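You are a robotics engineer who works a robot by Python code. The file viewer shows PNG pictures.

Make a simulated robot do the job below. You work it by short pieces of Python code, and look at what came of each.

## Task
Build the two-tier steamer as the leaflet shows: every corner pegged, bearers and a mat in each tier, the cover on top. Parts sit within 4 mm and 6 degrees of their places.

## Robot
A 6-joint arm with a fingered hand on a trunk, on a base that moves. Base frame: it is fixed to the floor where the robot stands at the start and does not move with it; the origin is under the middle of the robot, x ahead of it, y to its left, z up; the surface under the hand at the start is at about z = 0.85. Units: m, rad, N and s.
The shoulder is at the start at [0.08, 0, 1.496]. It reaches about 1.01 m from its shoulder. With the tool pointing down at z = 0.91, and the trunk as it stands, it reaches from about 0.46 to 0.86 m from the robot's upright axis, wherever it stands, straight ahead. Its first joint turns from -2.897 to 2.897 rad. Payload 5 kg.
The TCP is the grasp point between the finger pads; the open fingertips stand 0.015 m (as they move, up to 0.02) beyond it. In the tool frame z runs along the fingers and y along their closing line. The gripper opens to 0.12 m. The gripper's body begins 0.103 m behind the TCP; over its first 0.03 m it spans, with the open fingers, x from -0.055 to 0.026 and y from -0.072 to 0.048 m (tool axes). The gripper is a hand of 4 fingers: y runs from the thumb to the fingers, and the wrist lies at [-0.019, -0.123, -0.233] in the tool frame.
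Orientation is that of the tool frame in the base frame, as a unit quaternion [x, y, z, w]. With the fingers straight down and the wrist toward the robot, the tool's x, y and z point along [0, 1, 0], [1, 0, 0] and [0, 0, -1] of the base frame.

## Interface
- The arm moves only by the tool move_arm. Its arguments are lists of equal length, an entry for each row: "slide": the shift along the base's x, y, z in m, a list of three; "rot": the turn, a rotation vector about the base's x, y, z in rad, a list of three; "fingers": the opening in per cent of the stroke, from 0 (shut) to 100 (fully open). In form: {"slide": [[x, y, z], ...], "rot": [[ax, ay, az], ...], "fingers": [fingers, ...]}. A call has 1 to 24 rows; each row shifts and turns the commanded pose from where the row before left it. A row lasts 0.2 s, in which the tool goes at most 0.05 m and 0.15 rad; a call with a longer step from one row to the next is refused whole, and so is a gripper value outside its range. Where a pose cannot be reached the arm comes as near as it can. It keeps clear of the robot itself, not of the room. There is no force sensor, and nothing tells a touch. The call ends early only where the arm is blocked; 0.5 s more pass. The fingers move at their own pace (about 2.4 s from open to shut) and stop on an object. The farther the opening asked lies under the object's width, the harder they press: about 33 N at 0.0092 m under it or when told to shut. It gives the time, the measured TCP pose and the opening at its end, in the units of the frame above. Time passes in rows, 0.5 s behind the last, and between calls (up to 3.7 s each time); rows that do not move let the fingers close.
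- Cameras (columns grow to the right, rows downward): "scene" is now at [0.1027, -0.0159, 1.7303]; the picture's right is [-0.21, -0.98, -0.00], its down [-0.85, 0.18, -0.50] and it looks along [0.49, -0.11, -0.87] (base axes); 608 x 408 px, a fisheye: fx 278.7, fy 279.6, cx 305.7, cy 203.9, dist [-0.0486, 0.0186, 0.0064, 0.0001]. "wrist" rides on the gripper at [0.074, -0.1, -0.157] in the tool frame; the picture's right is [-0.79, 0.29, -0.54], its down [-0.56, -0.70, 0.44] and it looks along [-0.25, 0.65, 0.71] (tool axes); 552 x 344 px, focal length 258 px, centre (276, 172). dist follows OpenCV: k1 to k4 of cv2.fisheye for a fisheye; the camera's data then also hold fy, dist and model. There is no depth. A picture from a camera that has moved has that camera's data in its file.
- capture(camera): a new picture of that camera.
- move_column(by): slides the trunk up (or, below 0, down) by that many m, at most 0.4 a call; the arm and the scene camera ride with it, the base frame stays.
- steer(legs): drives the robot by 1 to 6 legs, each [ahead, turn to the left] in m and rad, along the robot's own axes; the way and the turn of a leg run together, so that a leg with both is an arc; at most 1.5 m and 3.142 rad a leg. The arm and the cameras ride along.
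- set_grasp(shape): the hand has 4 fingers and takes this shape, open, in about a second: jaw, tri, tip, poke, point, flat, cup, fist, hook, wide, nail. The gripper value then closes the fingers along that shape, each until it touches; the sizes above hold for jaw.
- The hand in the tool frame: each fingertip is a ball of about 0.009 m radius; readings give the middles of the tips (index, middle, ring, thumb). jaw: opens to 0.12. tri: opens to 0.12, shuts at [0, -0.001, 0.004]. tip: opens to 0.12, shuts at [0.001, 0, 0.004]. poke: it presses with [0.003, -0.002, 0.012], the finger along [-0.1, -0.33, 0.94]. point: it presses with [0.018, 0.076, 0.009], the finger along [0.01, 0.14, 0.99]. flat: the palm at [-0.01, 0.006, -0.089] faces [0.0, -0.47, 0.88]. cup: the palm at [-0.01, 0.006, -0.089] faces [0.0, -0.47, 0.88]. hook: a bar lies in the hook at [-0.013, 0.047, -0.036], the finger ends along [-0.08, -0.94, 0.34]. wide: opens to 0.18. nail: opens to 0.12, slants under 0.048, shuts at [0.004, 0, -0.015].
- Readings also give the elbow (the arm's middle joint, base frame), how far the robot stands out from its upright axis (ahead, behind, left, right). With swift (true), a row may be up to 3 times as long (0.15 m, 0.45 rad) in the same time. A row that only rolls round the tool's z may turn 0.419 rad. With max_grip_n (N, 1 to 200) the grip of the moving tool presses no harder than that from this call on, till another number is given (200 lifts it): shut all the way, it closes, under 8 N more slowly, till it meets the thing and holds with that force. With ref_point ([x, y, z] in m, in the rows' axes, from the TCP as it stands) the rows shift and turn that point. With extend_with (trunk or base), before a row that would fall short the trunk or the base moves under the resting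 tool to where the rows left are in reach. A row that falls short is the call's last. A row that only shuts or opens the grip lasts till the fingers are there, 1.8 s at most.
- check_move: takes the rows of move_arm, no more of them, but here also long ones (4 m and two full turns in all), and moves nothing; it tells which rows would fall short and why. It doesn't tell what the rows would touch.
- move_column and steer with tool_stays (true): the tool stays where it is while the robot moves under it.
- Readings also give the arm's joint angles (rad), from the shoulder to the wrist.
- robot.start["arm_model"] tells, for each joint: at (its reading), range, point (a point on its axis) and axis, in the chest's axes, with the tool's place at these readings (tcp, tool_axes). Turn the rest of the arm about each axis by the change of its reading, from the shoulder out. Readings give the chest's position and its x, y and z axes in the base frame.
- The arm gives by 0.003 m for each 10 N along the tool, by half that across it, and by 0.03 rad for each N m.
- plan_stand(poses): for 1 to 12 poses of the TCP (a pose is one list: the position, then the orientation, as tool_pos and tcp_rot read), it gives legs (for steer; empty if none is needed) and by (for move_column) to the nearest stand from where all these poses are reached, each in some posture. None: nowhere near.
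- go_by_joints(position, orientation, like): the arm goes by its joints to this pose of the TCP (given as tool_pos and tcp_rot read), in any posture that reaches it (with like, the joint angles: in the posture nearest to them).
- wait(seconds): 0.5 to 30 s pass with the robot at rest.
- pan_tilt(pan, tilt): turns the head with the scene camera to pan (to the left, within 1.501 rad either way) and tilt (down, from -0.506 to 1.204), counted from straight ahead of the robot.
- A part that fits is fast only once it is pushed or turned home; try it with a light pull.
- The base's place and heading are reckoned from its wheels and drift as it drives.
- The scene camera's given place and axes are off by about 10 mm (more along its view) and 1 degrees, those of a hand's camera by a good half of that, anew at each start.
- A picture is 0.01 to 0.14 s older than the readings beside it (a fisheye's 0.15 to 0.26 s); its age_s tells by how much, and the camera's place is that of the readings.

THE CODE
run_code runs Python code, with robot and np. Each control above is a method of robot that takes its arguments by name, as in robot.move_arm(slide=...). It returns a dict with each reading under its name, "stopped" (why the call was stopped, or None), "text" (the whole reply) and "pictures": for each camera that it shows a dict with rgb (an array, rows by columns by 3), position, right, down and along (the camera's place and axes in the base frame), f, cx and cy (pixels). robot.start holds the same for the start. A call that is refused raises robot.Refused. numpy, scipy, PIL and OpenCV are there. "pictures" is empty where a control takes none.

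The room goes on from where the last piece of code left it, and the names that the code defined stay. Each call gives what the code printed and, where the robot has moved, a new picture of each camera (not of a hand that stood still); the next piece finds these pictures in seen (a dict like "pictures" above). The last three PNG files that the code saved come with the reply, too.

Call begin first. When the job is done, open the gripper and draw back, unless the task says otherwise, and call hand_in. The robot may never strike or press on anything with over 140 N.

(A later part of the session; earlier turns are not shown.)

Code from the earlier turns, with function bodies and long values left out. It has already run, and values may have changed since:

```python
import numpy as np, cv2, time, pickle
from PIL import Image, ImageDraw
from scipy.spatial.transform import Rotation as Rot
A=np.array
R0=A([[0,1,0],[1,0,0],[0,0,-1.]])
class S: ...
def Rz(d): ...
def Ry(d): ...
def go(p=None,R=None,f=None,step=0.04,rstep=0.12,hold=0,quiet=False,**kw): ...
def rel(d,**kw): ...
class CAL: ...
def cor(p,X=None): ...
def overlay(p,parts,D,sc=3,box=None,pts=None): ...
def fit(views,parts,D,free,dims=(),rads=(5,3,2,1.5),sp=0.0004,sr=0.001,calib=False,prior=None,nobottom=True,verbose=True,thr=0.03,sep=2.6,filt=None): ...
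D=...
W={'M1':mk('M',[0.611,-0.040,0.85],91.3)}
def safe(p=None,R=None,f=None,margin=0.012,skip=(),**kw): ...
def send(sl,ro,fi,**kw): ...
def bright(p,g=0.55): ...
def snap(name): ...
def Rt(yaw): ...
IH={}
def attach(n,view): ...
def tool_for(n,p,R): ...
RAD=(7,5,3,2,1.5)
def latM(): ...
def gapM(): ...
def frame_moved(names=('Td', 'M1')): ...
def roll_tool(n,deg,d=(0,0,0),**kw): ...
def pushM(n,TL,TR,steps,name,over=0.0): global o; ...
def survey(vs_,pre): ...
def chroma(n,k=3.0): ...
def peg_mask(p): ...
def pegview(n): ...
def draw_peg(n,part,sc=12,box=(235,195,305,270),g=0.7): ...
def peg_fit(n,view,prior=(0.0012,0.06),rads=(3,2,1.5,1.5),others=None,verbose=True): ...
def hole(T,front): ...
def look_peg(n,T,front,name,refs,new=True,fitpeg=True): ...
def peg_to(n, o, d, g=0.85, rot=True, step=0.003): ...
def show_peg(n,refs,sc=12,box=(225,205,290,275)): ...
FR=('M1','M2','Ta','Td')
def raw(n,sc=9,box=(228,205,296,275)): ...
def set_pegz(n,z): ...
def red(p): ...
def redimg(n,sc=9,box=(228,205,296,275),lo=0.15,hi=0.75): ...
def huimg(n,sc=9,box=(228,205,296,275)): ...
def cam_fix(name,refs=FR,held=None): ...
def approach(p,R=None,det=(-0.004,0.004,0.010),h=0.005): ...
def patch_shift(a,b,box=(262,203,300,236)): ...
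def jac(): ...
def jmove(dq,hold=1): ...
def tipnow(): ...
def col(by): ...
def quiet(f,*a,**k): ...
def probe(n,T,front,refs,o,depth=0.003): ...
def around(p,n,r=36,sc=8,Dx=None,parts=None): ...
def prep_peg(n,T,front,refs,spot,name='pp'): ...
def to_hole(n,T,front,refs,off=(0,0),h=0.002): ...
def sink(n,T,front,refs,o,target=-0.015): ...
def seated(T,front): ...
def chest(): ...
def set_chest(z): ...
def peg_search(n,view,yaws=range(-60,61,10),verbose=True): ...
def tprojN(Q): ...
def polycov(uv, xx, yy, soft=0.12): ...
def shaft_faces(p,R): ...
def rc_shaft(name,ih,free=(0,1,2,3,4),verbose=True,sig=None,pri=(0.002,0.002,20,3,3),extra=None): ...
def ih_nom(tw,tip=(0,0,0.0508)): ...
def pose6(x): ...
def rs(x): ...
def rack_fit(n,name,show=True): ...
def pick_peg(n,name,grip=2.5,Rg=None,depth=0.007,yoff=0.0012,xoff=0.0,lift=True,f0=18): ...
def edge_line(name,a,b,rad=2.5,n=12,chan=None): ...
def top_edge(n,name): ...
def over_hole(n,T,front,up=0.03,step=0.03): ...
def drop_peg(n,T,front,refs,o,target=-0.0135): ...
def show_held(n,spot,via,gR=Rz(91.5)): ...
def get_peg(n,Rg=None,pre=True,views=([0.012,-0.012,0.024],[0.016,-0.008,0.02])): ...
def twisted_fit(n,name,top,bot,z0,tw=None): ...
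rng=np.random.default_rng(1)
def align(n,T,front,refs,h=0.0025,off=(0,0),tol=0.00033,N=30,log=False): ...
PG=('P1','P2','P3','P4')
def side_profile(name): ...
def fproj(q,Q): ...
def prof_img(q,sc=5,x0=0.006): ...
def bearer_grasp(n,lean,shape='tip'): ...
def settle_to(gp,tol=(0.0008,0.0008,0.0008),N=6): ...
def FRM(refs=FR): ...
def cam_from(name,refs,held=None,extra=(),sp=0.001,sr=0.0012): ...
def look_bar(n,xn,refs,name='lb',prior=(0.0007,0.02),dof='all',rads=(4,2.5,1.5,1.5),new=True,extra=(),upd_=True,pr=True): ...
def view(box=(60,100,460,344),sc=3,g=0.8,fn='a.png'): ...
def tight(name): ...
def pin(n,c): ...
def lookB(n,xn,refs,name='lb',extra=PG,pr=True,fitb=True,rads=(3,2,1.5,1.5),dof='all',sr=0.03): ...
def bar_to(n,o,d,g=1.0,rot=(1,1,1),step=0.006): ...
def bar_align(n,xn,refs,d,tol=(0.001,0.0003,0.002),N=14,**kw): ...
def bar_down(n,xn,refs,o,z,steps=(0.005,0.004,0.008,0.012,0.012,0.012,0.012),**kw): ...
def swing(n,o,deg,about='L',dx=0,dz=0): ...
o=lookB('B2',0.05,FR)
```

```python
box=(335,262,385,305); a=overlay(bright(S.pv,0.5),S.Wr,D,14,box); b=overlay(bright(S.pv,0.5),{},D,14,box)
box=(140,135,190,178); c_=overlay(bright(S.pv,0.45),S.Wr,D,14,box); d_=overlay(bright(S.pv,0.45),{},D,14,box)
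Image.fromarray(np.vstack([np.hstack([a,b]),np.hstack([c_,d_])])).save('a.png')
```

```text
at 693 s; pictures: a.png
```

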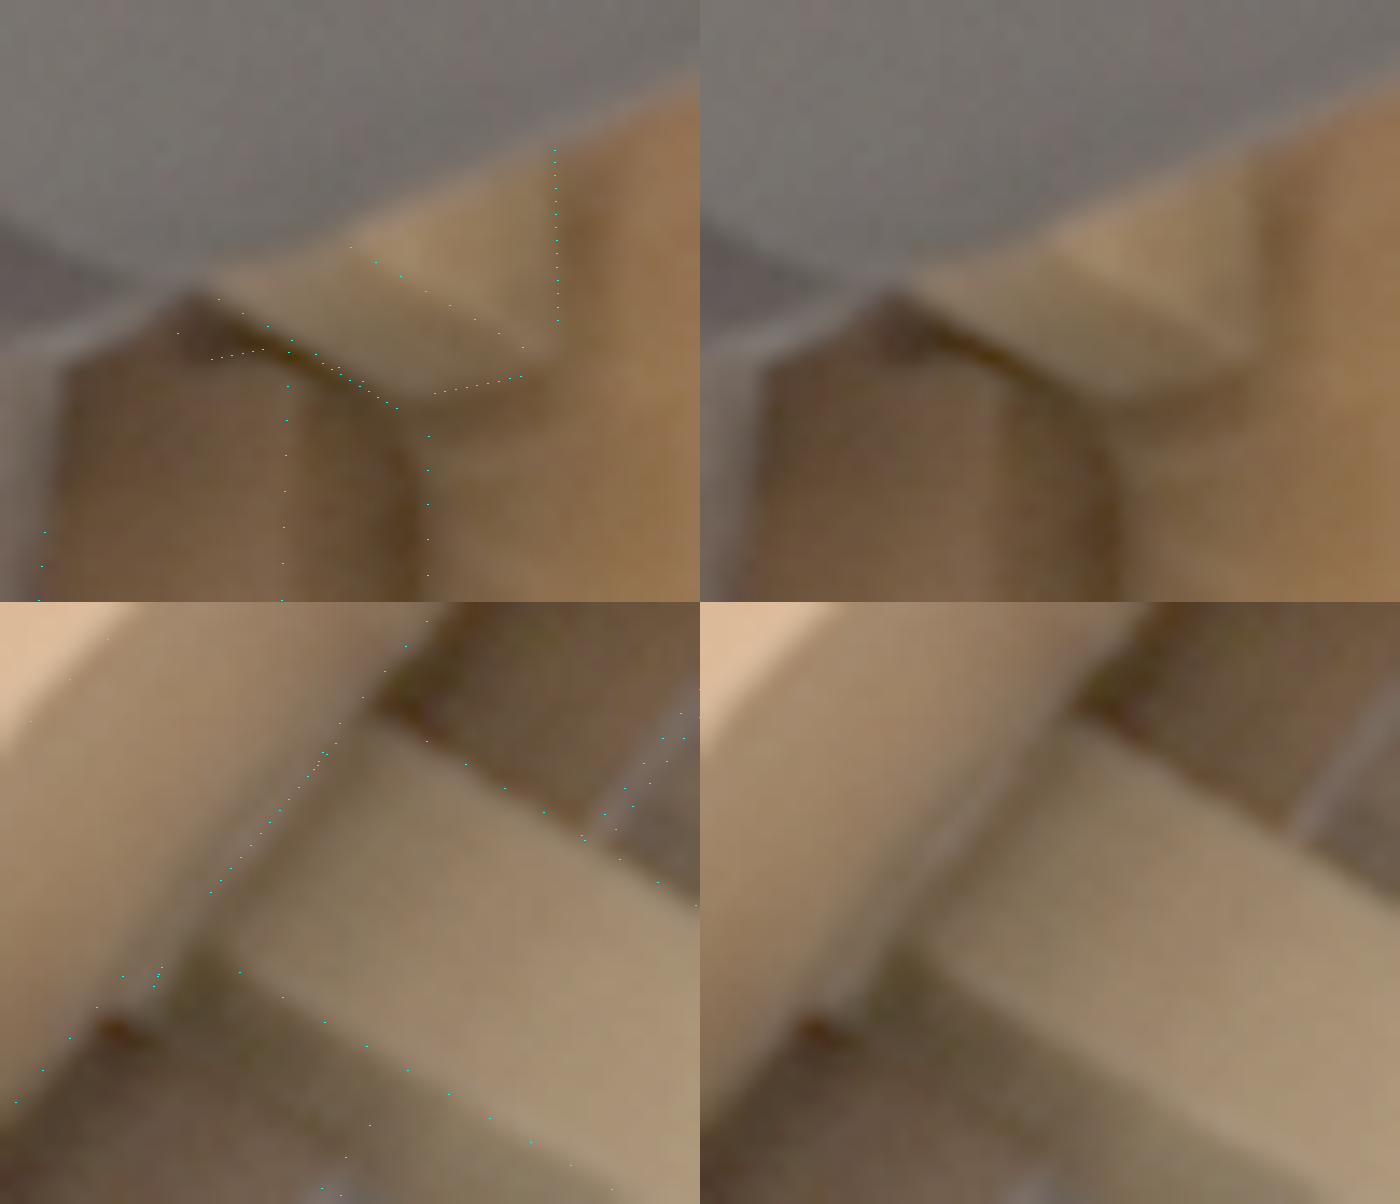

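```python
col(0.001)
for k in range(5):
    swing('B2',o,-0.3); o=lookB('B2',0.05,FR)
    if o['R'][2]<0.0062 or o['R'][0]<-0.002: break
box=(335,262,385,305); Image.fromarray(np.hstack([overlay(bright(S.pv,0.5),S.Wr,D,14,box),overlay(bright(S.pv,0.5),{},D,14,box)])).save('a.png')
```

```text
lb med 0.21/0.25 115 L [-0.53 -0.39  2.09] R [ 1.52 -0.31  7.23] ypr [0.61 1.52 0.43] in hand [1.2 1.  9.3] w 0.0127
   lb med 0.22/0.22 113 L [-0.9  -0.24  2.28] R [ 1.19 -0.16  7.34] ypr [0.62 1.49 0.97] in hand [1.2 0.9 9.3] w 0.0128
   lb med 0.24/0.18 107 L [-1.24 -0.03  4.34] R [-0.69 -0.02  6.44] ypr [0.16 0.62 1.51] in hand [1.2 0.9 9.3] w 0.0128
   lb med 0.23/0.20 109 L [-1.01 -0.14  4.2 ] R [ 0.28 -0.13  6.22] ypr [0.38 0.6  1.92] in hand [1.3 0.9 9.3] w 0.0128
   lb med 0.24/0.16 99 L [-0.7  -0.72  2.36] R [-1.07 -0.65  7.71] ypr [-0.11  1.58  2.24] in hand [1.6 0.8 9.2] w 0.0128
at 696 s; pictures: scene, wrist, a.png
```

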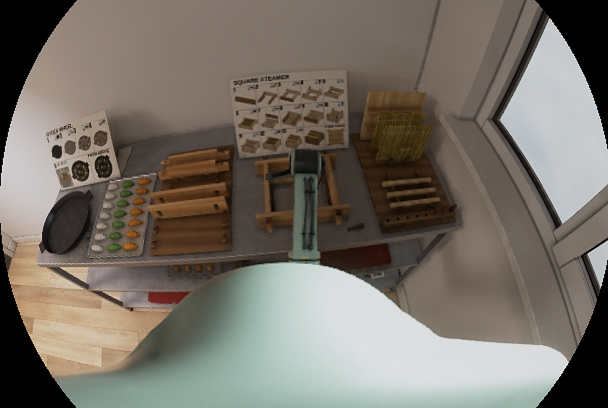

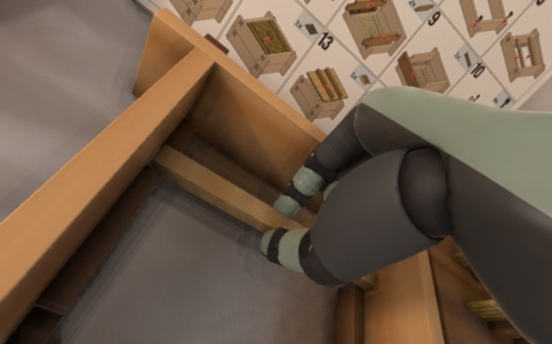

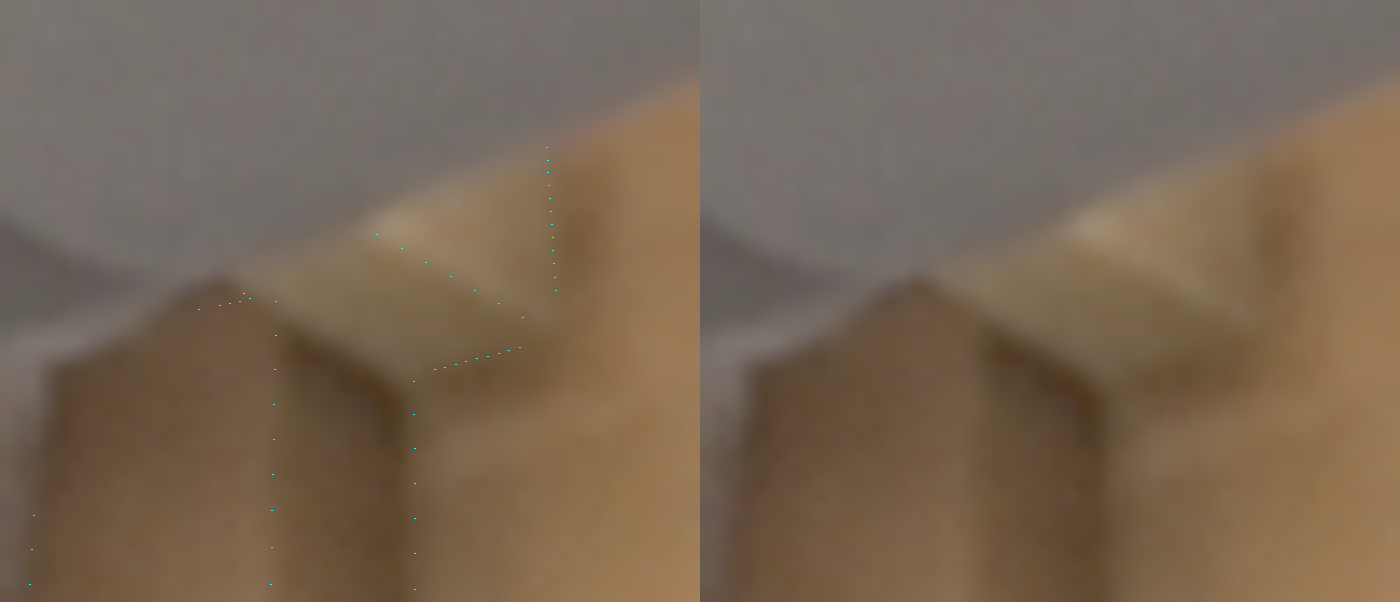

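```python
for k in range(5):
    swing('B2',o,0.2); o=lookB('B2',0.05,FR)
    if o['R'][2]<0.0068:
        col(-0.002); o=lookB('B2',0.05,FR); break
    if o['R'][0]>0.0012: break
Image.fromarray(np.hstack([overlay(bright(S.pv,0.5),S.Wr,D,14,box),overlay(bright(S.pv,0.5),{},D,14,box)])).save('a.png')
```

```text
lb med 0.25/0.15 103 L [-0.52 -0.8   2.31] R [-0.9  -0.72  7.79] ypr [-0.11  1.62  2.36] in hand [1.5 0.8 9.2] w 0.0128
   lb med 0.26/0.17 102 L [-0.58 -0.78  2.37] R [-0.94 -0.71  7.76] ypr [-0.11  1.59  2.43] in hand [1.5 0.8 9.2] w 0.0128
   lb med 0.22/0.16 103 L [-0.96 -0.93  2.55] R [-1.17 -0.87  7.61] ypr [-0.06  1.49  2.56] in hand [1.5 0.8 9.2] w 0.0128
   lb med 0.21/0.15 109 L [-1.07 -0.2   2.79] R [-0.34 -0.15  7.02] ypr [0.22 1.25 2.36] in hand [1.3 0.8 9.2] w 0.0126
   lb med 0.26/0.14 108 L [-0.94  0.25  4.54] R [1.   0.26 5.12] ypr [0.57 0.17 2.11] in hand [1.6 0.8 9.2] w 0.0126
   lb med 0.26/0.19 108 L [-1.03 -0.02  2.56] R [ 1.25 -0.    2.54] ypr [ 0.67 -0.01  2.12] in hand [1.5 0.8 9.3] w 0.0126
at 699 s; pictures: scene, wrist, a.png
```

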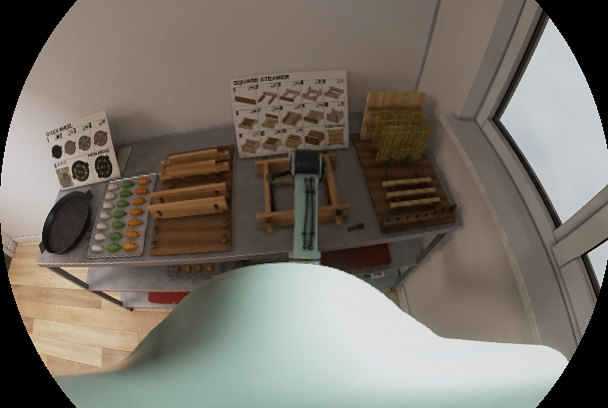

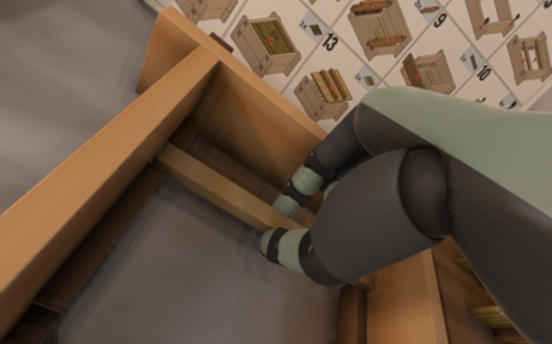

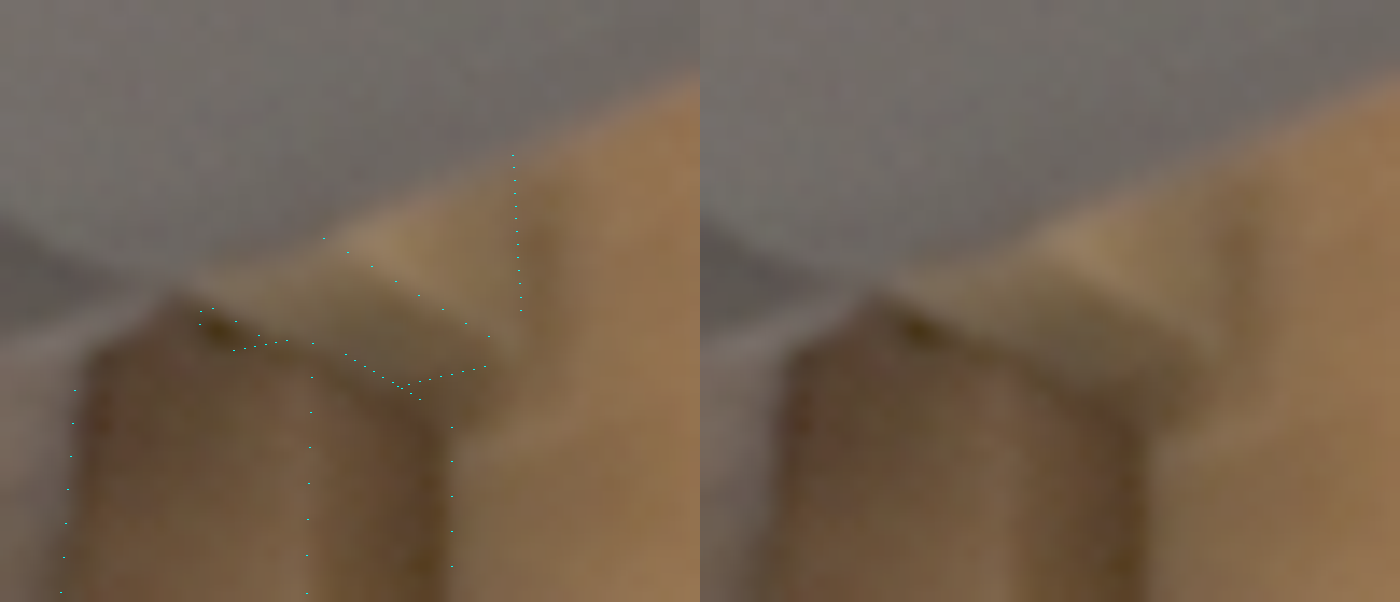

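```python
col(-0.0015); o=lookB('B2',0.05,FR)
send([[0,0,0]]*4,[[0,0,0]]*4,[17]*4); print(S.w,S.ft[[0,3]])
col(0.02); col(0.06)
def check_parts(free,refs,views,extra=PG,prior=None,box=(60,100,460,344),sc=3,dims=(),Dd=None):
    vs=[]
    for i,(p,R) in enumerate(views):
        safe(A(p),R,hold=2,quiet=True,margin=0.006); snap('c%d'%i); vs.append(cor('c%d'%i))
    Wb={k:W[k] for k in tuple(refs)+tuple(extra)+tuple(free)}
    ps=fit(vs,Wb,Dd or D,{**{k:'' for k in refs},**free},rads=RAD,sp=0.001,sr=0.0012,prior=prior,dims=dims)
    Image.fromarray(np.vstack([overlay(bright(p,0.7),Wb,Dd or D,sc,box) for p in ps[:2]])).save('a.png'); return ps
c,Rm=FRM(); W['B2']['p']=c+Rm@A([0.05,0,0.010]); W['B2']['R']=Rm@Rz(90)
ps=check_parts({'B2':'xyzpr'},FR,[([0.57,-0.05,1.0],Rt(0)),([0.54,-0.13,0.99],Rt(-30)),([0.57,-0.1,1.0],Rt(20))],box=(0,130,400,344))
print(Rm.T@(W['B2']['p']-c))
```

```text
lb med 0.23/0.17 99 L [-1.25  0.06  2.45] R [ 0.41  0.09 -0.64] ypr [ 0.49 -0.91  1.87] in hand [1.6 0.8 9.3] w 0.0127
0.0197 [[ 0.0006  0.0191  0.0043]
 [-0.0006 -0.0195  0.0037]]
fit: n 1603 med|e| 0.17 px inl 0.89
   M1 p [614.9 -40.8 850.7] ypr [91.59  0.    0.  ] sd [0. 0. 0.] [0. 0. 0.] n 511
   M2 p [405.4 -46.8 850.7] ypr [91.48  0.    0.  ] sd [0. 0. 0.] [0. 0. 0.] n 0
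   Ta p [ 512.8 -148.8  850.7] ypr [1.57 0.   0.  ] sd [0. 0. 0.] [0. 0. 0.] n 364
   Td p [507.3  61.4 850.7] ypr [-178.49    0.      0.  ] sd [0. 0. 0.] [0. 0. 0.] n 325
   B2 p [558.4 -42.2 865.3] ypr [91.44  0.1   0.  ] sd [0.2 0.2 0.5] [0.53 0.   0.21] n 403
[0.0483 0.0002 0.0146]
at 709 s; pictures: scene, wrist, a.png
```

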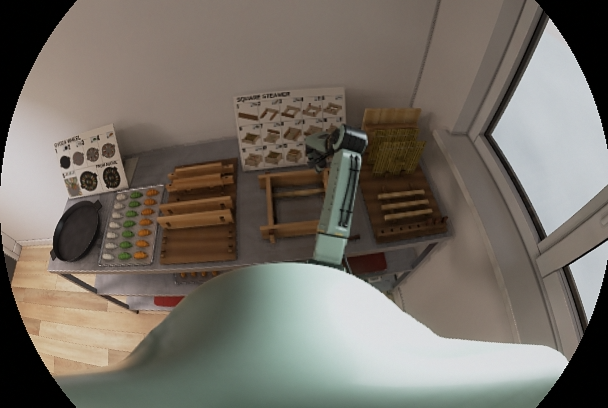

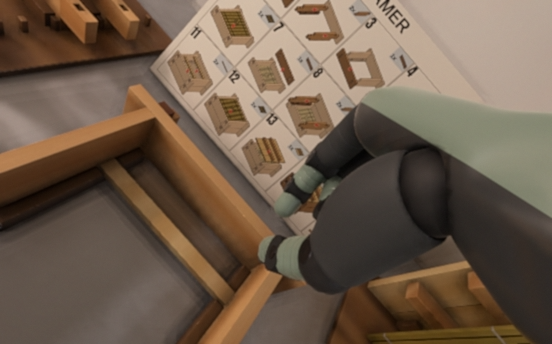

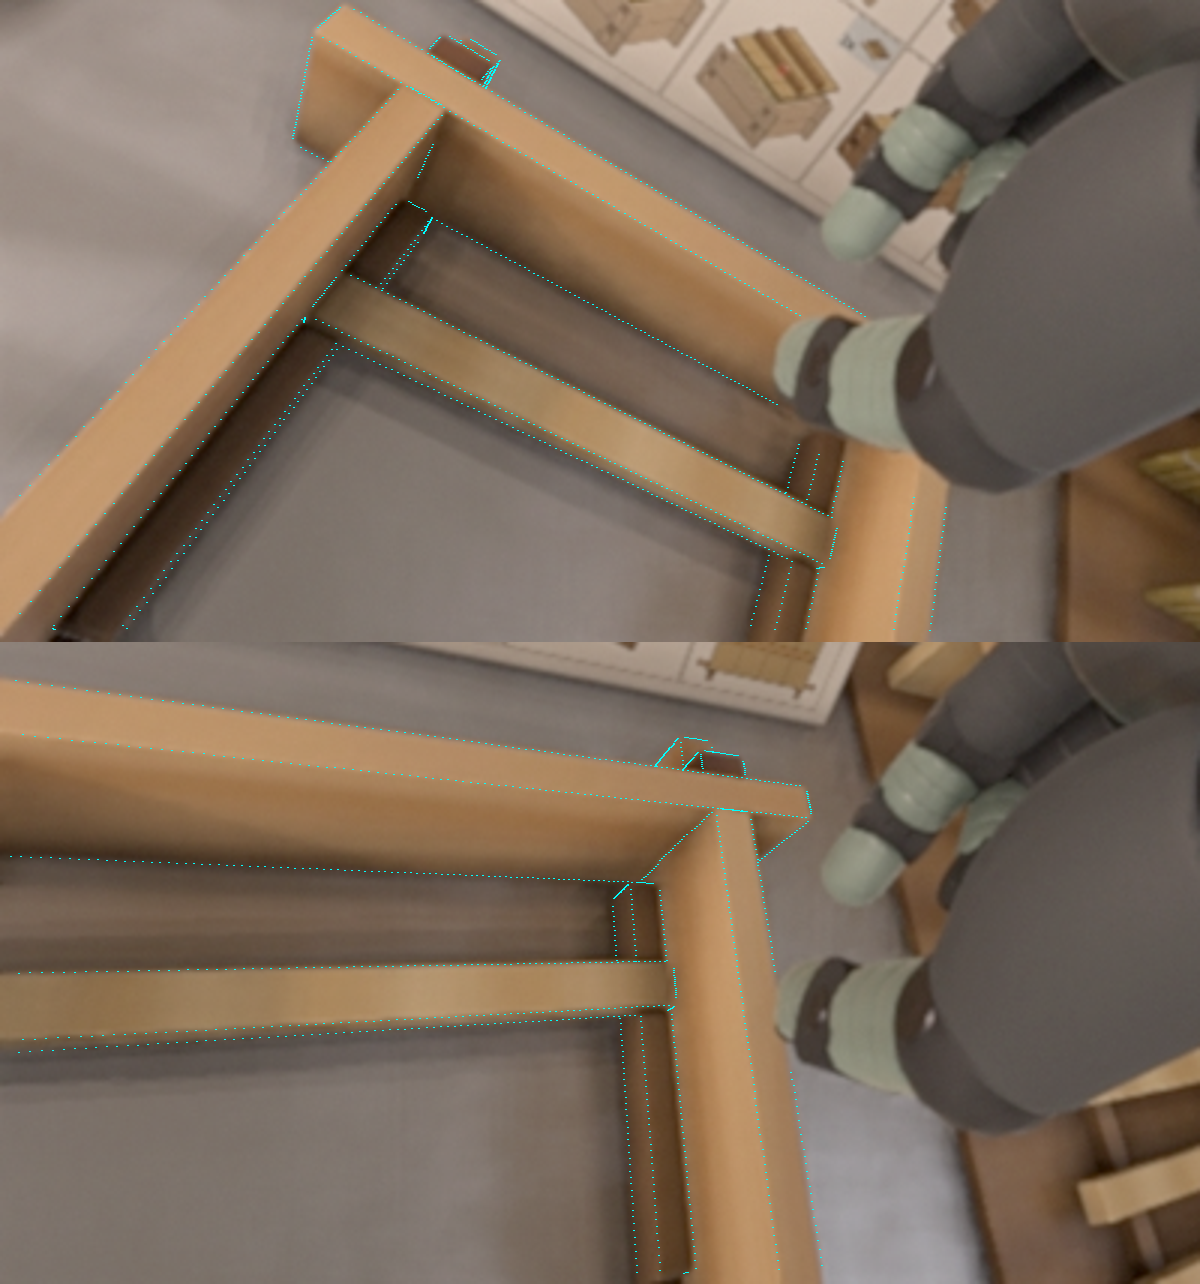

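```python
vs=[cor('c%d'%i) for i in range(3)]
set_chest(1.52); go(hold=2,quiet=True)
for i,(p,R) in enumerate([([0.47,-0.08,1.0],Rt(0)),([0.46,-0.12,0.99],Rt(-30)),([0.57,-0.12,1.0],Rt(-75))]):
    safe(A(p),R,hold=2,quiet=True,margin=0.006); snap('d%d'%i); vs.append(cor('d%d'%i))
Wb={k:W[k] for k in FR+PG+('B2',)}
D2=dict(D)
ps=fit(vs,Wb,D2,{**{k:'' for k in FR},'B2':'xyzpr'},rads=RAD,sp=0.001,sr=0.0012,dims=('Lz1','Ld','nc','Bh','BL','Bw'))
print(Rm.T@(W['B2']['p']-c))
Image.fromarray(np.vstack([overlay(bright(p,0.7),Wb,D2,3,(40,100,440,320)) for p in (ps[3],ps[5])])).save('a.png')
```

```text
chest [-0.1197, -0.0003, 1.5185] elbow [0.1343, -0.0592, 1.1546]
t 711.4 p [ 0.5708 -0.1015  1.0008] err mm [ 0.8 -1.5  0.8] rot err deg [-0.11 -0.06  0.04] w 0.0197
fit: n 3558 med|e| 0.19 px inl 0.86
   M1 p [614.9 -40.8 850.7] ypr [91.59  0.    0.  ] sd [0. 0. 0.] [0. 0. 0.] n 989
   M2 p [405.4 -46.8 850.7] ypr [91.48  0.    0.  ] sd [0. 0. 0.] [0. 0. 0.] n 239
   Ta p [ 512.8 -148.8  850.7] ypr [1.57 0.   0.  ] sd [0. 0. 0.] [0. 0. 0.] n 1029
   Td p [507.3  61.4 850.7] ypr [-178.49    0.      0.  ] sd [0. 0. 0.] [0. 0. 0.] n 612
   B2 p [560.  -42.1 861.1] ypr [91.64 -0.32 -0.01] sd [0.2 0.2 3.9] [0.36 0.   0.16] n 689
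   Lz1=18.6(0.2) Ld=11.6(0.1) nc=49.8(0.1) Bh=11.8(3.9) BL=194.8(0.3) Bw=16.1(0.1)
[0.05   0.0002 0.0104]
at 717 s; pictures: scene, wrist, a.png
```

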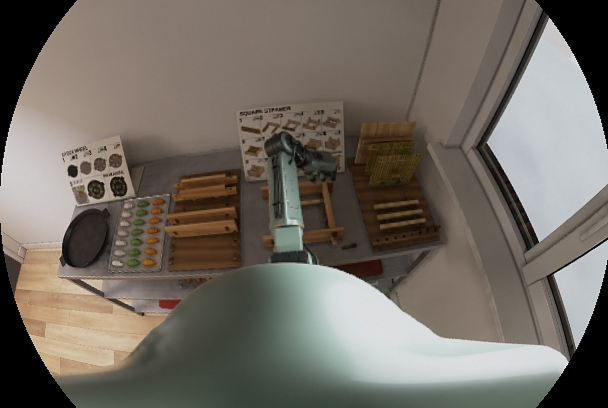

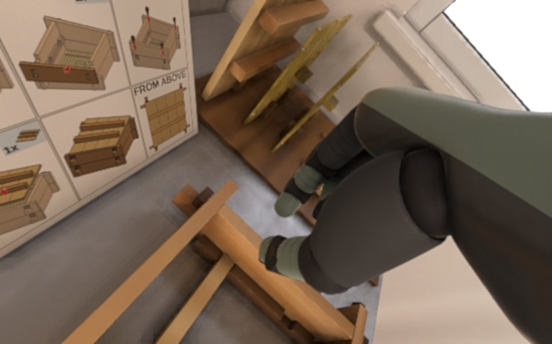

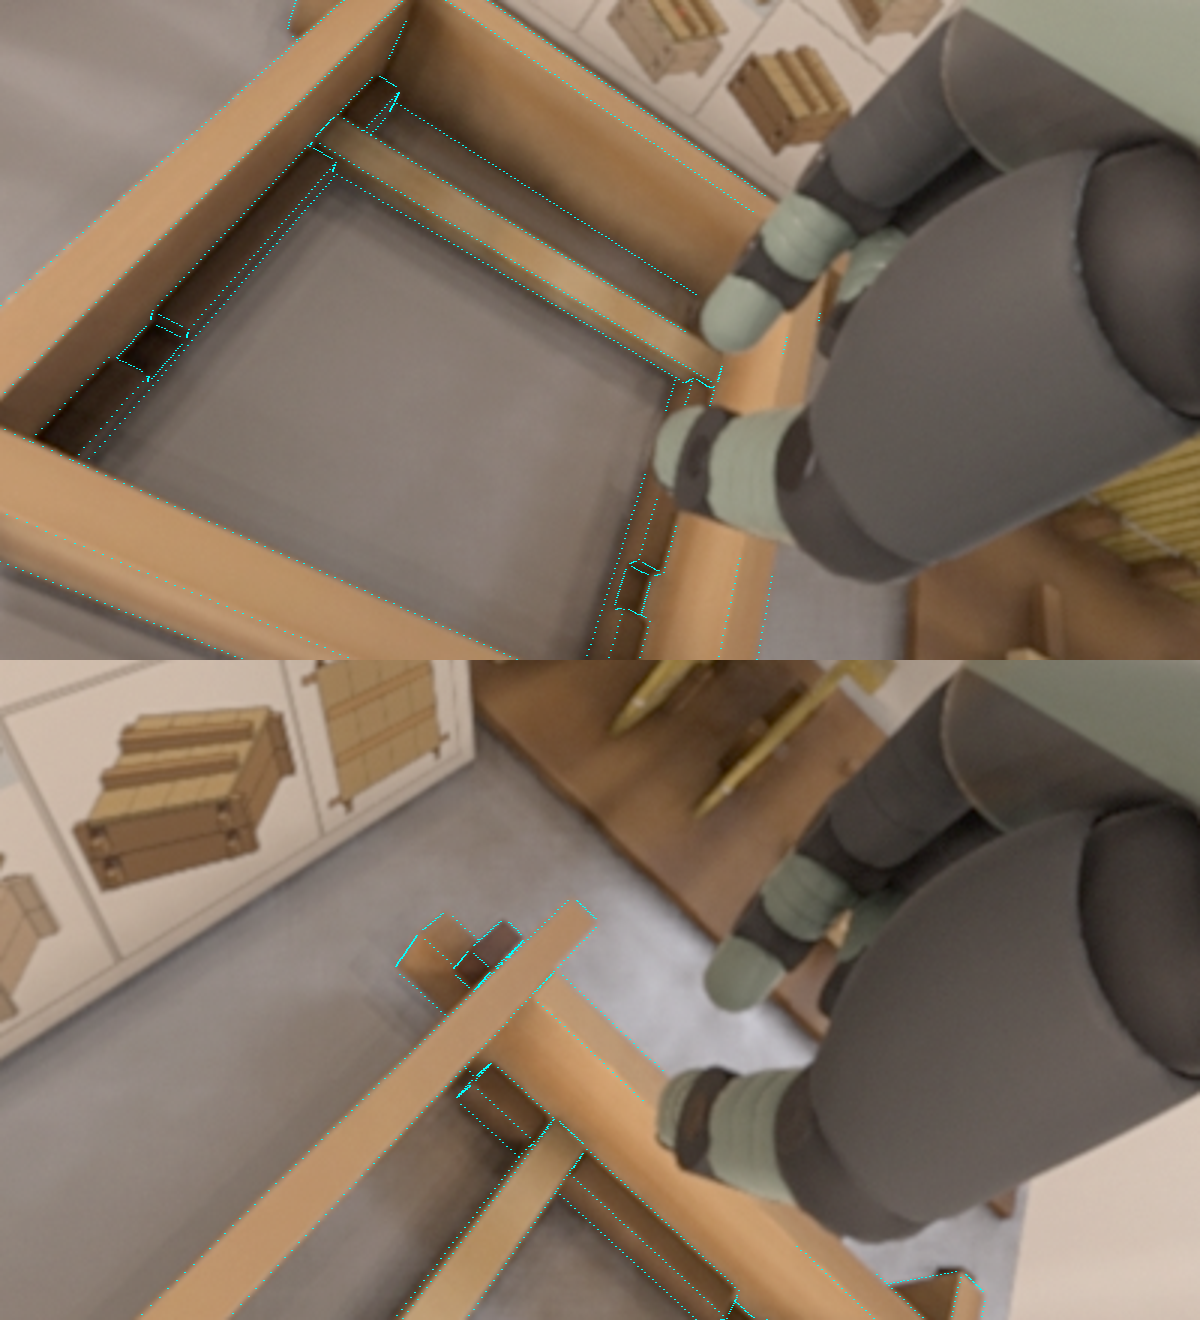

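```python
D['BL']=0.195; D['Bh']=0.012; D['Lz1']=0.0187; D['Ld']=0.0118
W['B2']['p']=c+Rm@A([0.05,0.0002,0.010]); W['B2']['R']=Rm@Rz(90)
safe(A([0.48,-0.2,1.03]),Rt(0),hold=1,quiet=True); set_chest(1.44); go(hold=2,quiet=True)
vs=[]
for i,(p,R) in enumerate([([0.47,-0.36,0.99],Rt(0)),([0.52,-0.43,0.97],Rt(0)),([0.50,-0.42,0.975],Rt(-25))]):
    safe(A(p),R,f=19,hold=2,quiet=True,margin=0.008); snap('e%d'%i); vs.append(cor('e%d'%i))
for k in ('B1','B3','B4'): W[k]['p'][2]=0.8725
Wb={k:W[k] for k in ('B1','B3','B4')}
ps=fit(vs,Wb,D,{k:'xyzr' for k in Wb},rads=RAD,sp=0.0006,sr=0.001)
Image.fromarray(np.vstack([overlay(bright(p,0.7),Wb,D,3,(80,130,440,344)) for p in ps[1:]])).save('a.png')
```

```text
chest [-0.1213, 0.0007, 1.4413] elbow [0.0966, -0.0779, 1.0654]
t 721.9 p [ 0.4794 -0.2013  1.0288] err mm [-0.6 -1.3 -1.2] rot err deg [ 0.17 -0.08 -0.32] w 0.0197
fit: n 672 med|e| 0.14 px inl 1.00
   B1 p [ 512.7 -426.7  871.1] ypr [91.76  0.    0.  ] sd [0.4 0.5 0.6] [0.   0.   0.14] n 249
   B3 p [ 424.5 -428.5  872.8] ypr [92.11  0.    0.  ] sd [0.4 0.5 0.8] [0.  0.  0.1] n 123
   B4 p [ 466.5 -428.8  871.2] ypr [91.9  0.   0. ] sd [0.4 0.5 0.7] [0.  0.  0.1] n 300
at 727 s; pictures: scene, wrist, a.png
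```

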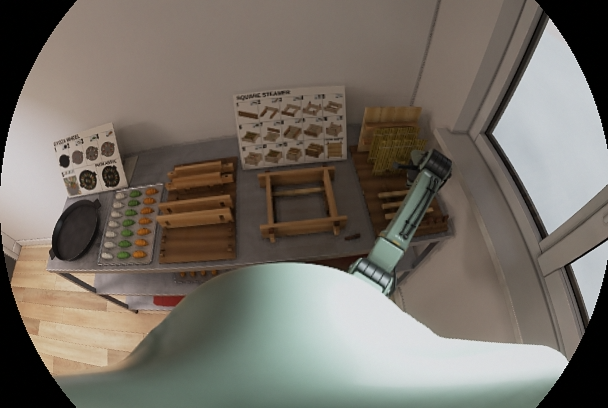

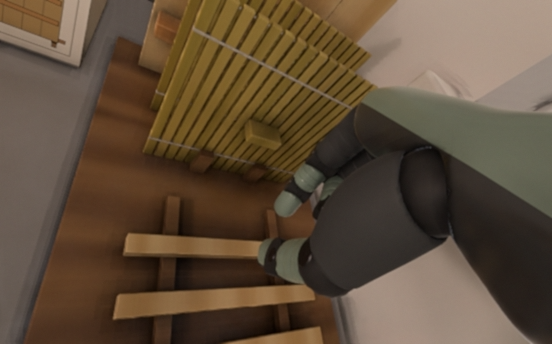

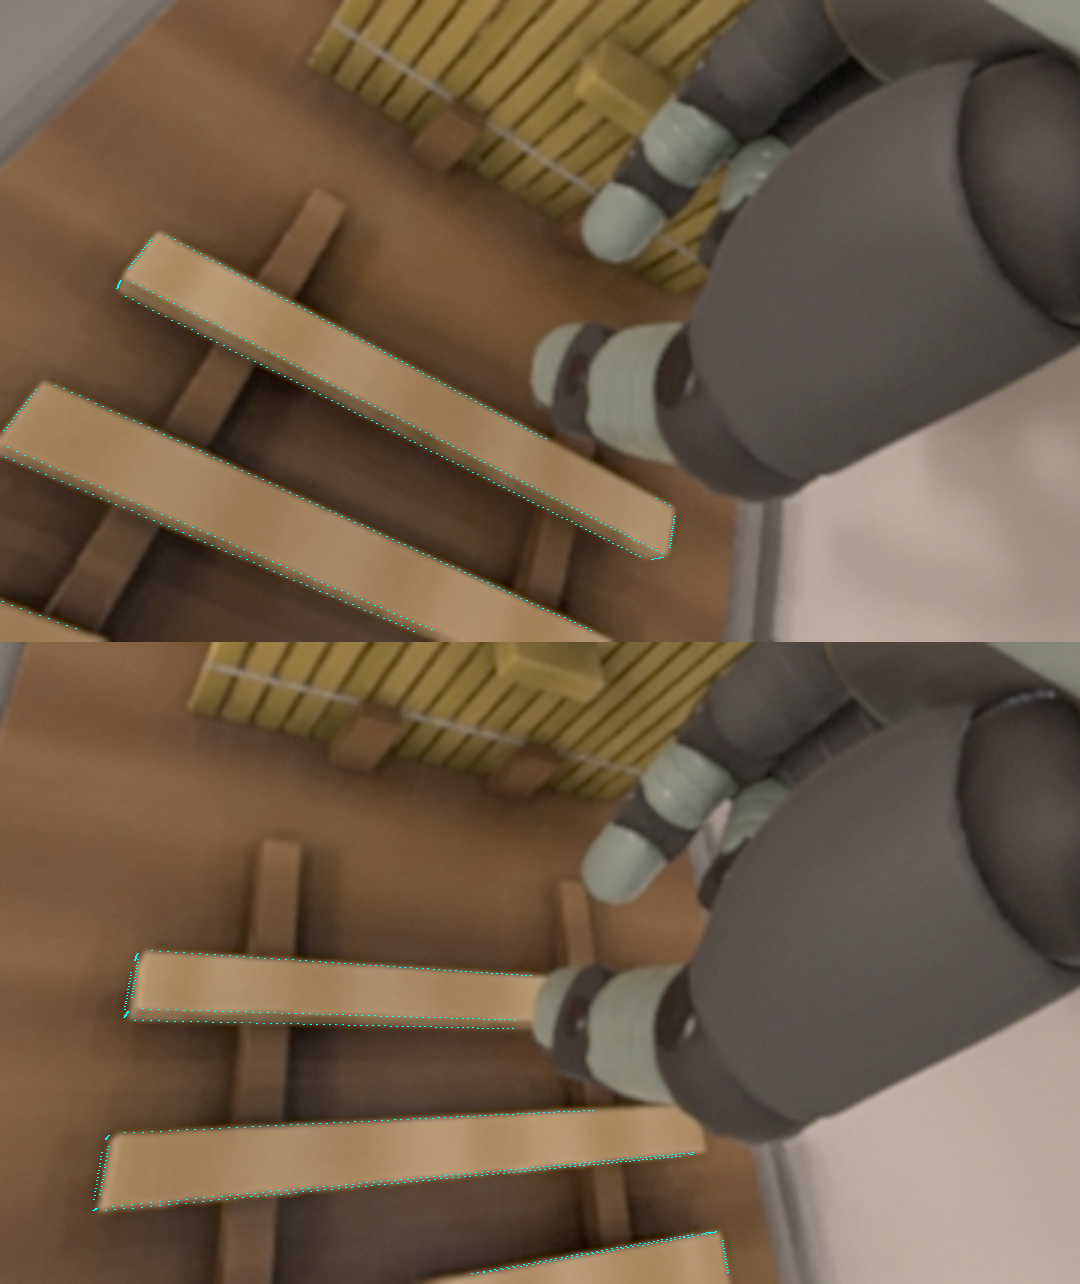

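```python
def pick_bar(n,lean=1.5,dx=0.0008,dz=0.0,f=19):
    b=W[n]; R=b['R']@Rz(-90)@Ry(-lean)@R0; cc=A([0.0008,0.001,0.0042]); gp=b['p']+b['R']@A([0,0,D['Bh']/2+dz])-R@cc+[dx,0,0]
    safe(gp+[0,0,0.05],R,f=f,hold=1,quiet=True,margin=0.006,max_grip_n=8)
    go(gp+[0,0,0.019],step=0.01,hold=2,quiet=True); settle_to(gp+[0,0,0.019],tol=(0.0005,0.001,0.002))
    snap('tmp'); col(-(cor('tmp')['tp'][2]-gp[2])); snap('tmp'); print('   down',np.round((cor('tmp')['tp']-gp)*1e3,1))
    go(f=0,max_grip_n=8,hold=4,quiet=True); snap('gb'); attach(n,'gb'); S.pinc=IH[n][0]+IH[n][1]@A([0,0,D['Bh']/2]); print('   w',S.w,S.ft[[0,3]].ravel(),'centre in hand',np.round(S.pinc*1e3,1))
    col(0.012); col(0.04); print('   w',S.w)
W['B1']['p'][2]=0.872; W['B4']['p'][2]=0.872; W['B3']['p'][2]=0.872
set_chest(1.42); go(hold=2,quiet=True)
pick_bar('B1')
rel([0,0,0.055],step=0.015,hold=1,quiet=True)
c,Rm=FRM()
tp,tR=tool_for('B1',c+Rm@A([-0.035,0,0.115]),Rm@Rz(90)); safe(tp,tR,step=0.03,hold=1,margin=0.006)
tp,tR=tool_for('B1',c+Rm@A([-0.035,0,0.085]),Rm@Rz(90)); safe(tp,tR,step=0.015,hold=2,margin=0.004)
S.pinc=A([S.pinc[0],0.001,S.pinc[2]])
o=lookB('B1',-0.05,FR,rads=RAD,sr=0.08,extra=PG+('B2',)); view((130,120,400,310),4)
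```

```text
chest [-0.1195, -0.0006, 1.4192] elbow [0.1343, -0.1588, 1.0869]
t 728.2 p [ 0.5024 -0.4195  0.9745] err mm [ 2.4  0.5 -0.5] rot err deg [-0.13  0.21  0.24] w 0.0222
   at [-0.2  0.2  0.8] 0
   down [-1.3  2.1  0.8]
   w 0.0127 [ 0.0009  0.0126  0.005   0.0001 -0.0172  0.0038] centre in hand [-0.8  1.2  4.8]
   w 0.0127
t 740.4 p [ 0.4699 -0.0429  0.9767] err mm [-3.8  1.   0.3] rot err deg [0.17 0.02 0.33] w 0.0127
t 741.2 p [ 0.4713 -0.0422  0.9467] err mm [-2.4  1.7  0.3] rot err deg [ 0.25 -0.06  0.17] w 0.0127
   lb med 0.29/0.15 120 L [ 8.    1.1  72.79] R [14.43  1.21 73.69] ypr [ 1.9   0.27 -3.1 ] in hand [-0.8  0.8 10.7] w 0.0127
at 741 s; pictures: scene, wrist, a.png
```

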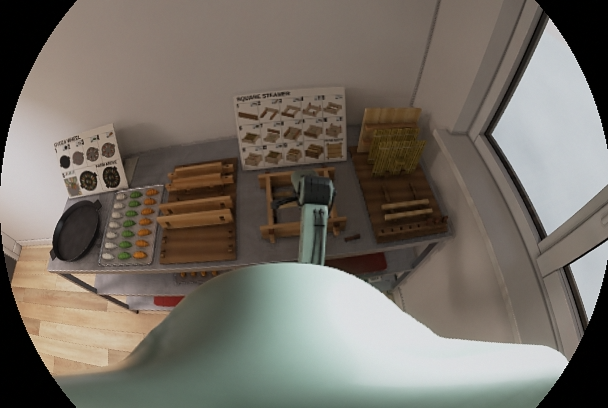

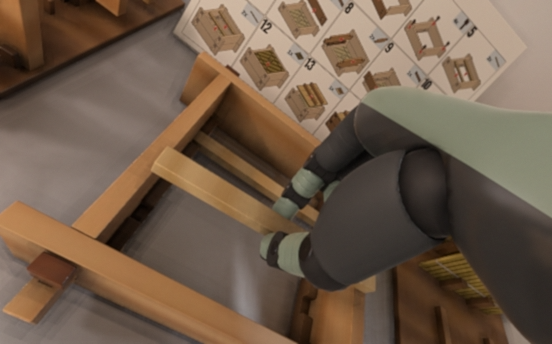

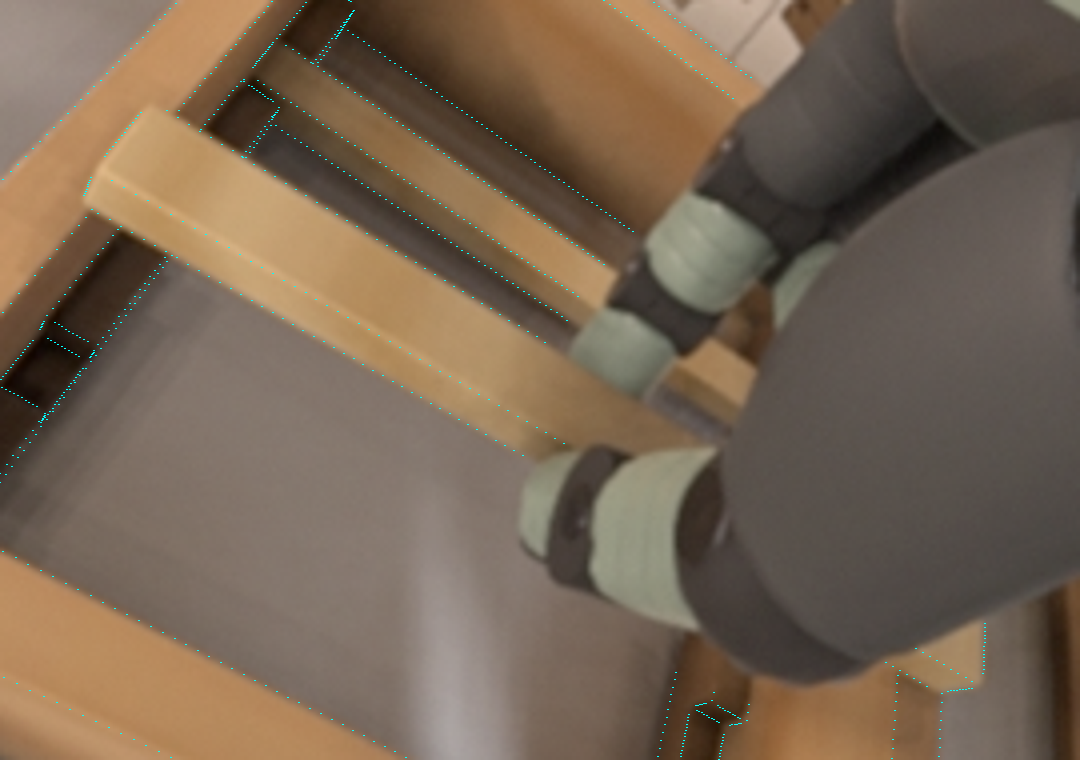

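```python
camT=CAL.MP+CAL.MR@CAL.X[:3]
def scan_depth(n,xn,refs,extra,zs=(0.000,0.001,0.002,0.003,0.004,0.005,0.006)):
    c0=IH[n][0]+IH[n][1]@A([0,0,D['Bh']/2]); ry=(c0-camT)/(c0-camT)[2]; out=[]
    for z in zs:
        cc=c0+ry*(z-c0[2]); cc[0]=c0[0]
        pin(n,cc); o=look_bar(n,xn,refs,'lb',prior=(0.0006,0.1),extra=extra,new=False,rads=(3,2,1.5,1.5),pr=False); c1=IH[n][0]+IH[n][1]@A([0,0,D['Bh']/2])
        print(z,np.round(c1*1e3,1),round((np.exp(-(fit.e/0.3)**2)).sum(),1),np.round(o['a'],2),np.round(o['d']*1e3,2))
scan_depth('B1',-0.05,FR,PG+('B2',)); print(S.ft[[0,3]])
```

```text
0.0 [-1.2 -2.1  0.1] 74.5 [ 1.56  0.81 -4.96] [ 8.54  0.5  77.8 ]
0.001 [-1.  -1.6  1. ] 86.7 [ 1.41  1.09 -5.15] [ 9.15  0.66 76.93]
0.002 [-1.2 -0.8  2.3] 83.3 [ 2.99 -1.45 -4.82] [ 9.86  0.78 75.67]
0.003 [-1.  -0.3  3.1] 96.2 [ 2.63 -0.88 -4.67] [10.36  0.91 74.86]
0.004 [-0.9  0.1  3.9] 92.3 [ 2.27 -0.32 -4.46] [10.84  1.04 74.06]
0.005 [-0.6  0.6  4.8] 76.8 [ 1.89  0.3  -4.19] [11.34  1.19 73.23]
0.006 [-0.4  1.2  5.7] 63.0 [ 1.47  1.01 -3.98] [11.86  1.37 72.3 ]
[[ 0.0009  0.0126  0.005 ]
 [ 0.0001 -0.0172  0.0038]]
at 741 s; pictures: none, as the robot has not moved
```

```python
S.pinc=A([-0.00095,-0.00025,0.0032]); EX=PG+('B2',)
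pin('B1',S.pinc); o=look_bar('B1',-0.05,FR,'lb',prior=(0.0002,0.1),extra=EX,new=False)
bar_to('B1',o,[0.012,0,0.068]); o=lookB('B1',-0.05,FR,extra=EX)
bar_to('B1',o,[0.012,0,0.064]); o=lookB('B1',-0.05,FR,extra=EX)
o=bar_align('B1',-0.05,FR,[0.012,0,0.063],tol=(0.002,0.00025,0.0015),extra=EX)
o=bar_down('B1',-0.05,FR,o,0.014,extra=EX); view((130,120,400,310),4); print(S.R[:,2])
```

```text
lb med 0.28/0.10 120 L [ 5.97  0.76 76.22] R [14.81  0.98 73.34] ypr [ 2.61 -0.85 -4.49] in hand [-1.   0.   9.2] w 0.0127
   lb med 0.25/0.13 112 L [13.59 -0.58 69.32] R [14.48 -0.58 69.7 ] ypr [0.26 0.11 0.97] in hand [-1.1  0.2  9.1] w 0.0128
   lb med 0.26/0.17 113 L [11.82  0.56 62.9 ] R [11.34  0.56 63.78] ypr [-0.14  0.26  0.75] in hand [-1.1  0.2  9.1] w 0.0128
   aligned 3 L [12.52  0.03 62.6 ] R [12.1   0.03 63.47] ypr [-0.12  0.26  1.99]
   lb med 0.32/0.25 101 L [12.48 -0.14 59.52] R [12.54 -0.14 58.32] ypr [ 0.02 -0.35  1.65] in hand [-1.1 -0.1  9.2] w 0.0128
   lb med 0.26/0.26 111 L [12.3  -0.01 54.7 ] R [12.11 -0.01 55.23] ypr [-0.06  0.16  1.93] in hand [-1.1 -0.   9.1] w 0.0128
   lb med 0.24/0.26 99 L [11.79  0.17 46.23] R [11.75  0.17 46.11] ypr [-0.01 -0.04  2.08] in hand [-0.9 -0.1  9.1] w 0.0128
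   lb med 0.28/0.21 114 L [13.09  0.14 35.39] R [11.1   0.15 35.1 ] ypr [-0.59 -0.09  2.39] in hand [-1.  -0.1  9.2] w 0.0137
   lb med 0.20/0.25 116 L [14.21 -0.02 22.89] R [10.21  0.02 23.07] ypr [-1.18  0.05  2.96] in hand [-1.1 -0.1  9.1] w 0.0138
   lb med 0.21/0.22 120 L [14.19 -0.02 13.53] R [10.15  0.03 13.62] ypr [-1.2   0.03  3.69] in hand [-1.1 -0.2  9.2] w 0.0138
[-0.0369 -0.0081 -0.9993]
at 749 s; pictures: scene, wrist, a.png
```

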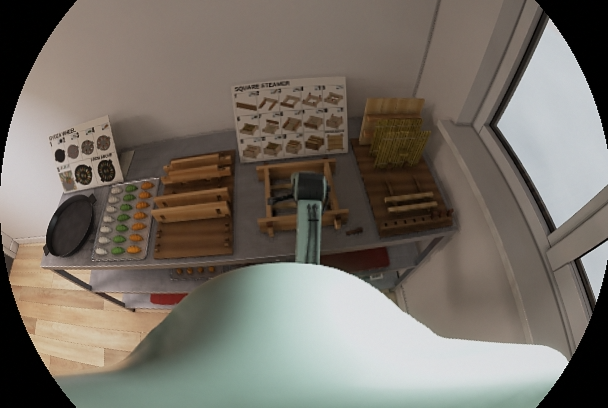

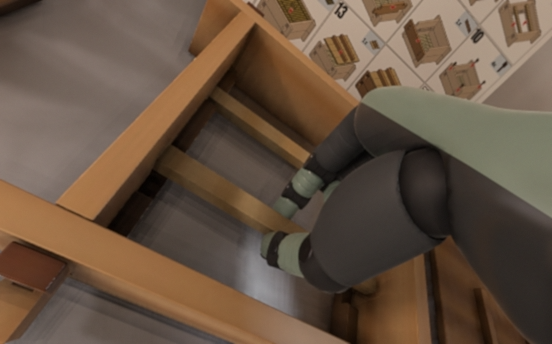

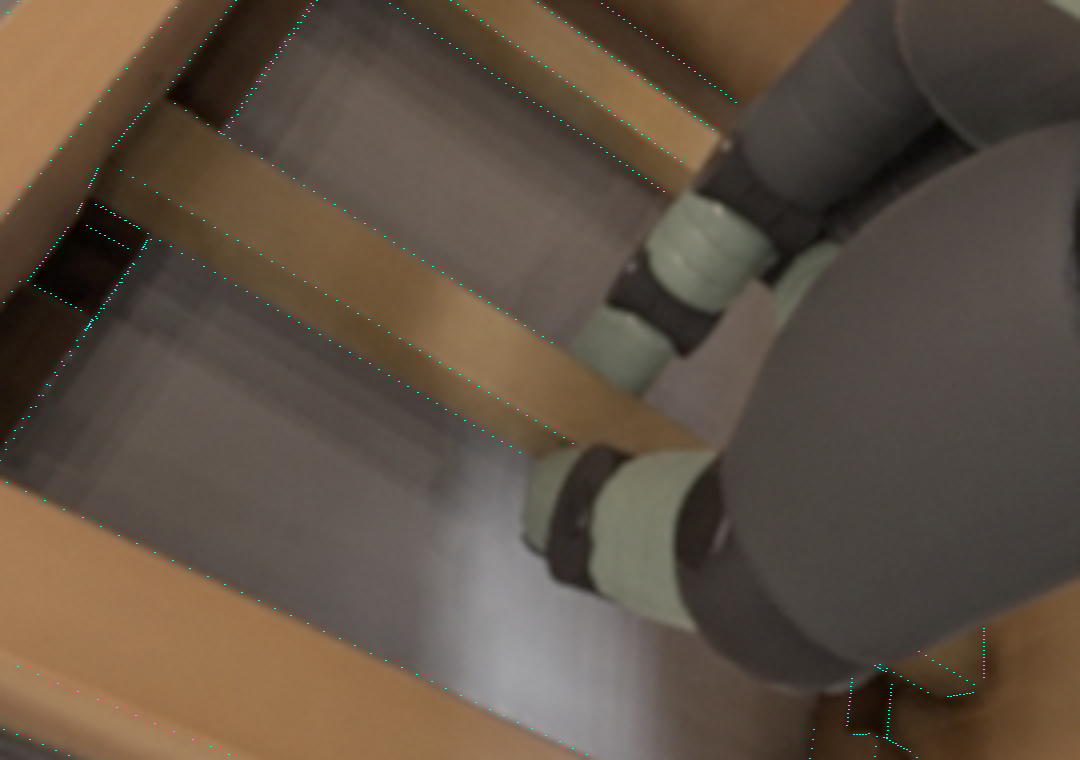

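```python
bar_to('B1',o,[0.006,0,0.0135],rot=(0.7,0.0,0.9),step=0.003); o=lookB('B1',-0.05,FR,extra=EX)
bar_to('B1',o,[0.001,0,0.0125],rot=(0.5,0.0,0.8),step=0.003); o=lookB('B1',-0.05,FR,extra=EX)
o=bar_align('B1',-0.05,FR,[0,0,0.012],tol=(0.0003,0.0006,0.0012),extra=EX)
if abs(o['d'][0])<0.0004:
    for k in range(3):
        col(-0.0025); o=lookB('B1',-0.05,FR,extra=EX)
def ends(boxR=(335,265,385,308),boxL=(140,140,190,183)):
    a=[overlay(bright(S.pv,0.5),w_,D,13,b_) for b_ in (boxR,boxL) for w_ in (S.Wr,{})]
    Image.fromarray(np.vstack([np.hstack(a[:2]),np.hstack(a[2:])])).save('a.png')
ends()
```

```text
lb med 0.22/0.20 119 L [ 6.84 -0.56 15.78] R [ 5.16 -0.53 12.68] ypr [-0.5  -0.91  4.2 ] in hand [-1.2 -0.3  9.2] w 0.0138
   lb med 0.24/0.23 108 L [-0.44 -1.3  13.02] R [ 0.05 -1.29 11.04] ypr [ 0.14 -0.59  5.08] in hand [-0.9 -0.4  9.2] w 0.0138
   aligned 1 L [ 0.06  0.48 12.37] R [-0.18  0.48 11.39] ypr [-0.07 -0.29  5.65]
   lb med 0.23/0.21 119 L [ 0.18  0.71 11.62] R [0.99 0.76 7.47] ypr [ 0.24 -1.23  5.73] in hand [-1.  -0.5  9.1] w 0.0138
   lb med 0.25/0.16 114 L [-0.11  0.57  6.97] R [1.27 0.58 8.08] ypr [0.41 0.33 5.69] in hand [-1.  -0.5  9.1] w 0.0138
   lb med 0.24/0.16 114 L [-0.39  0.41  5.17] R [1.5  0.42 4.72] ypr [ 0.56 -0.13  5.82] in hand [-1.1 -0.5  9.2] w 0.0138
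at 753 s; pictures: scene, wrist, a.png
```

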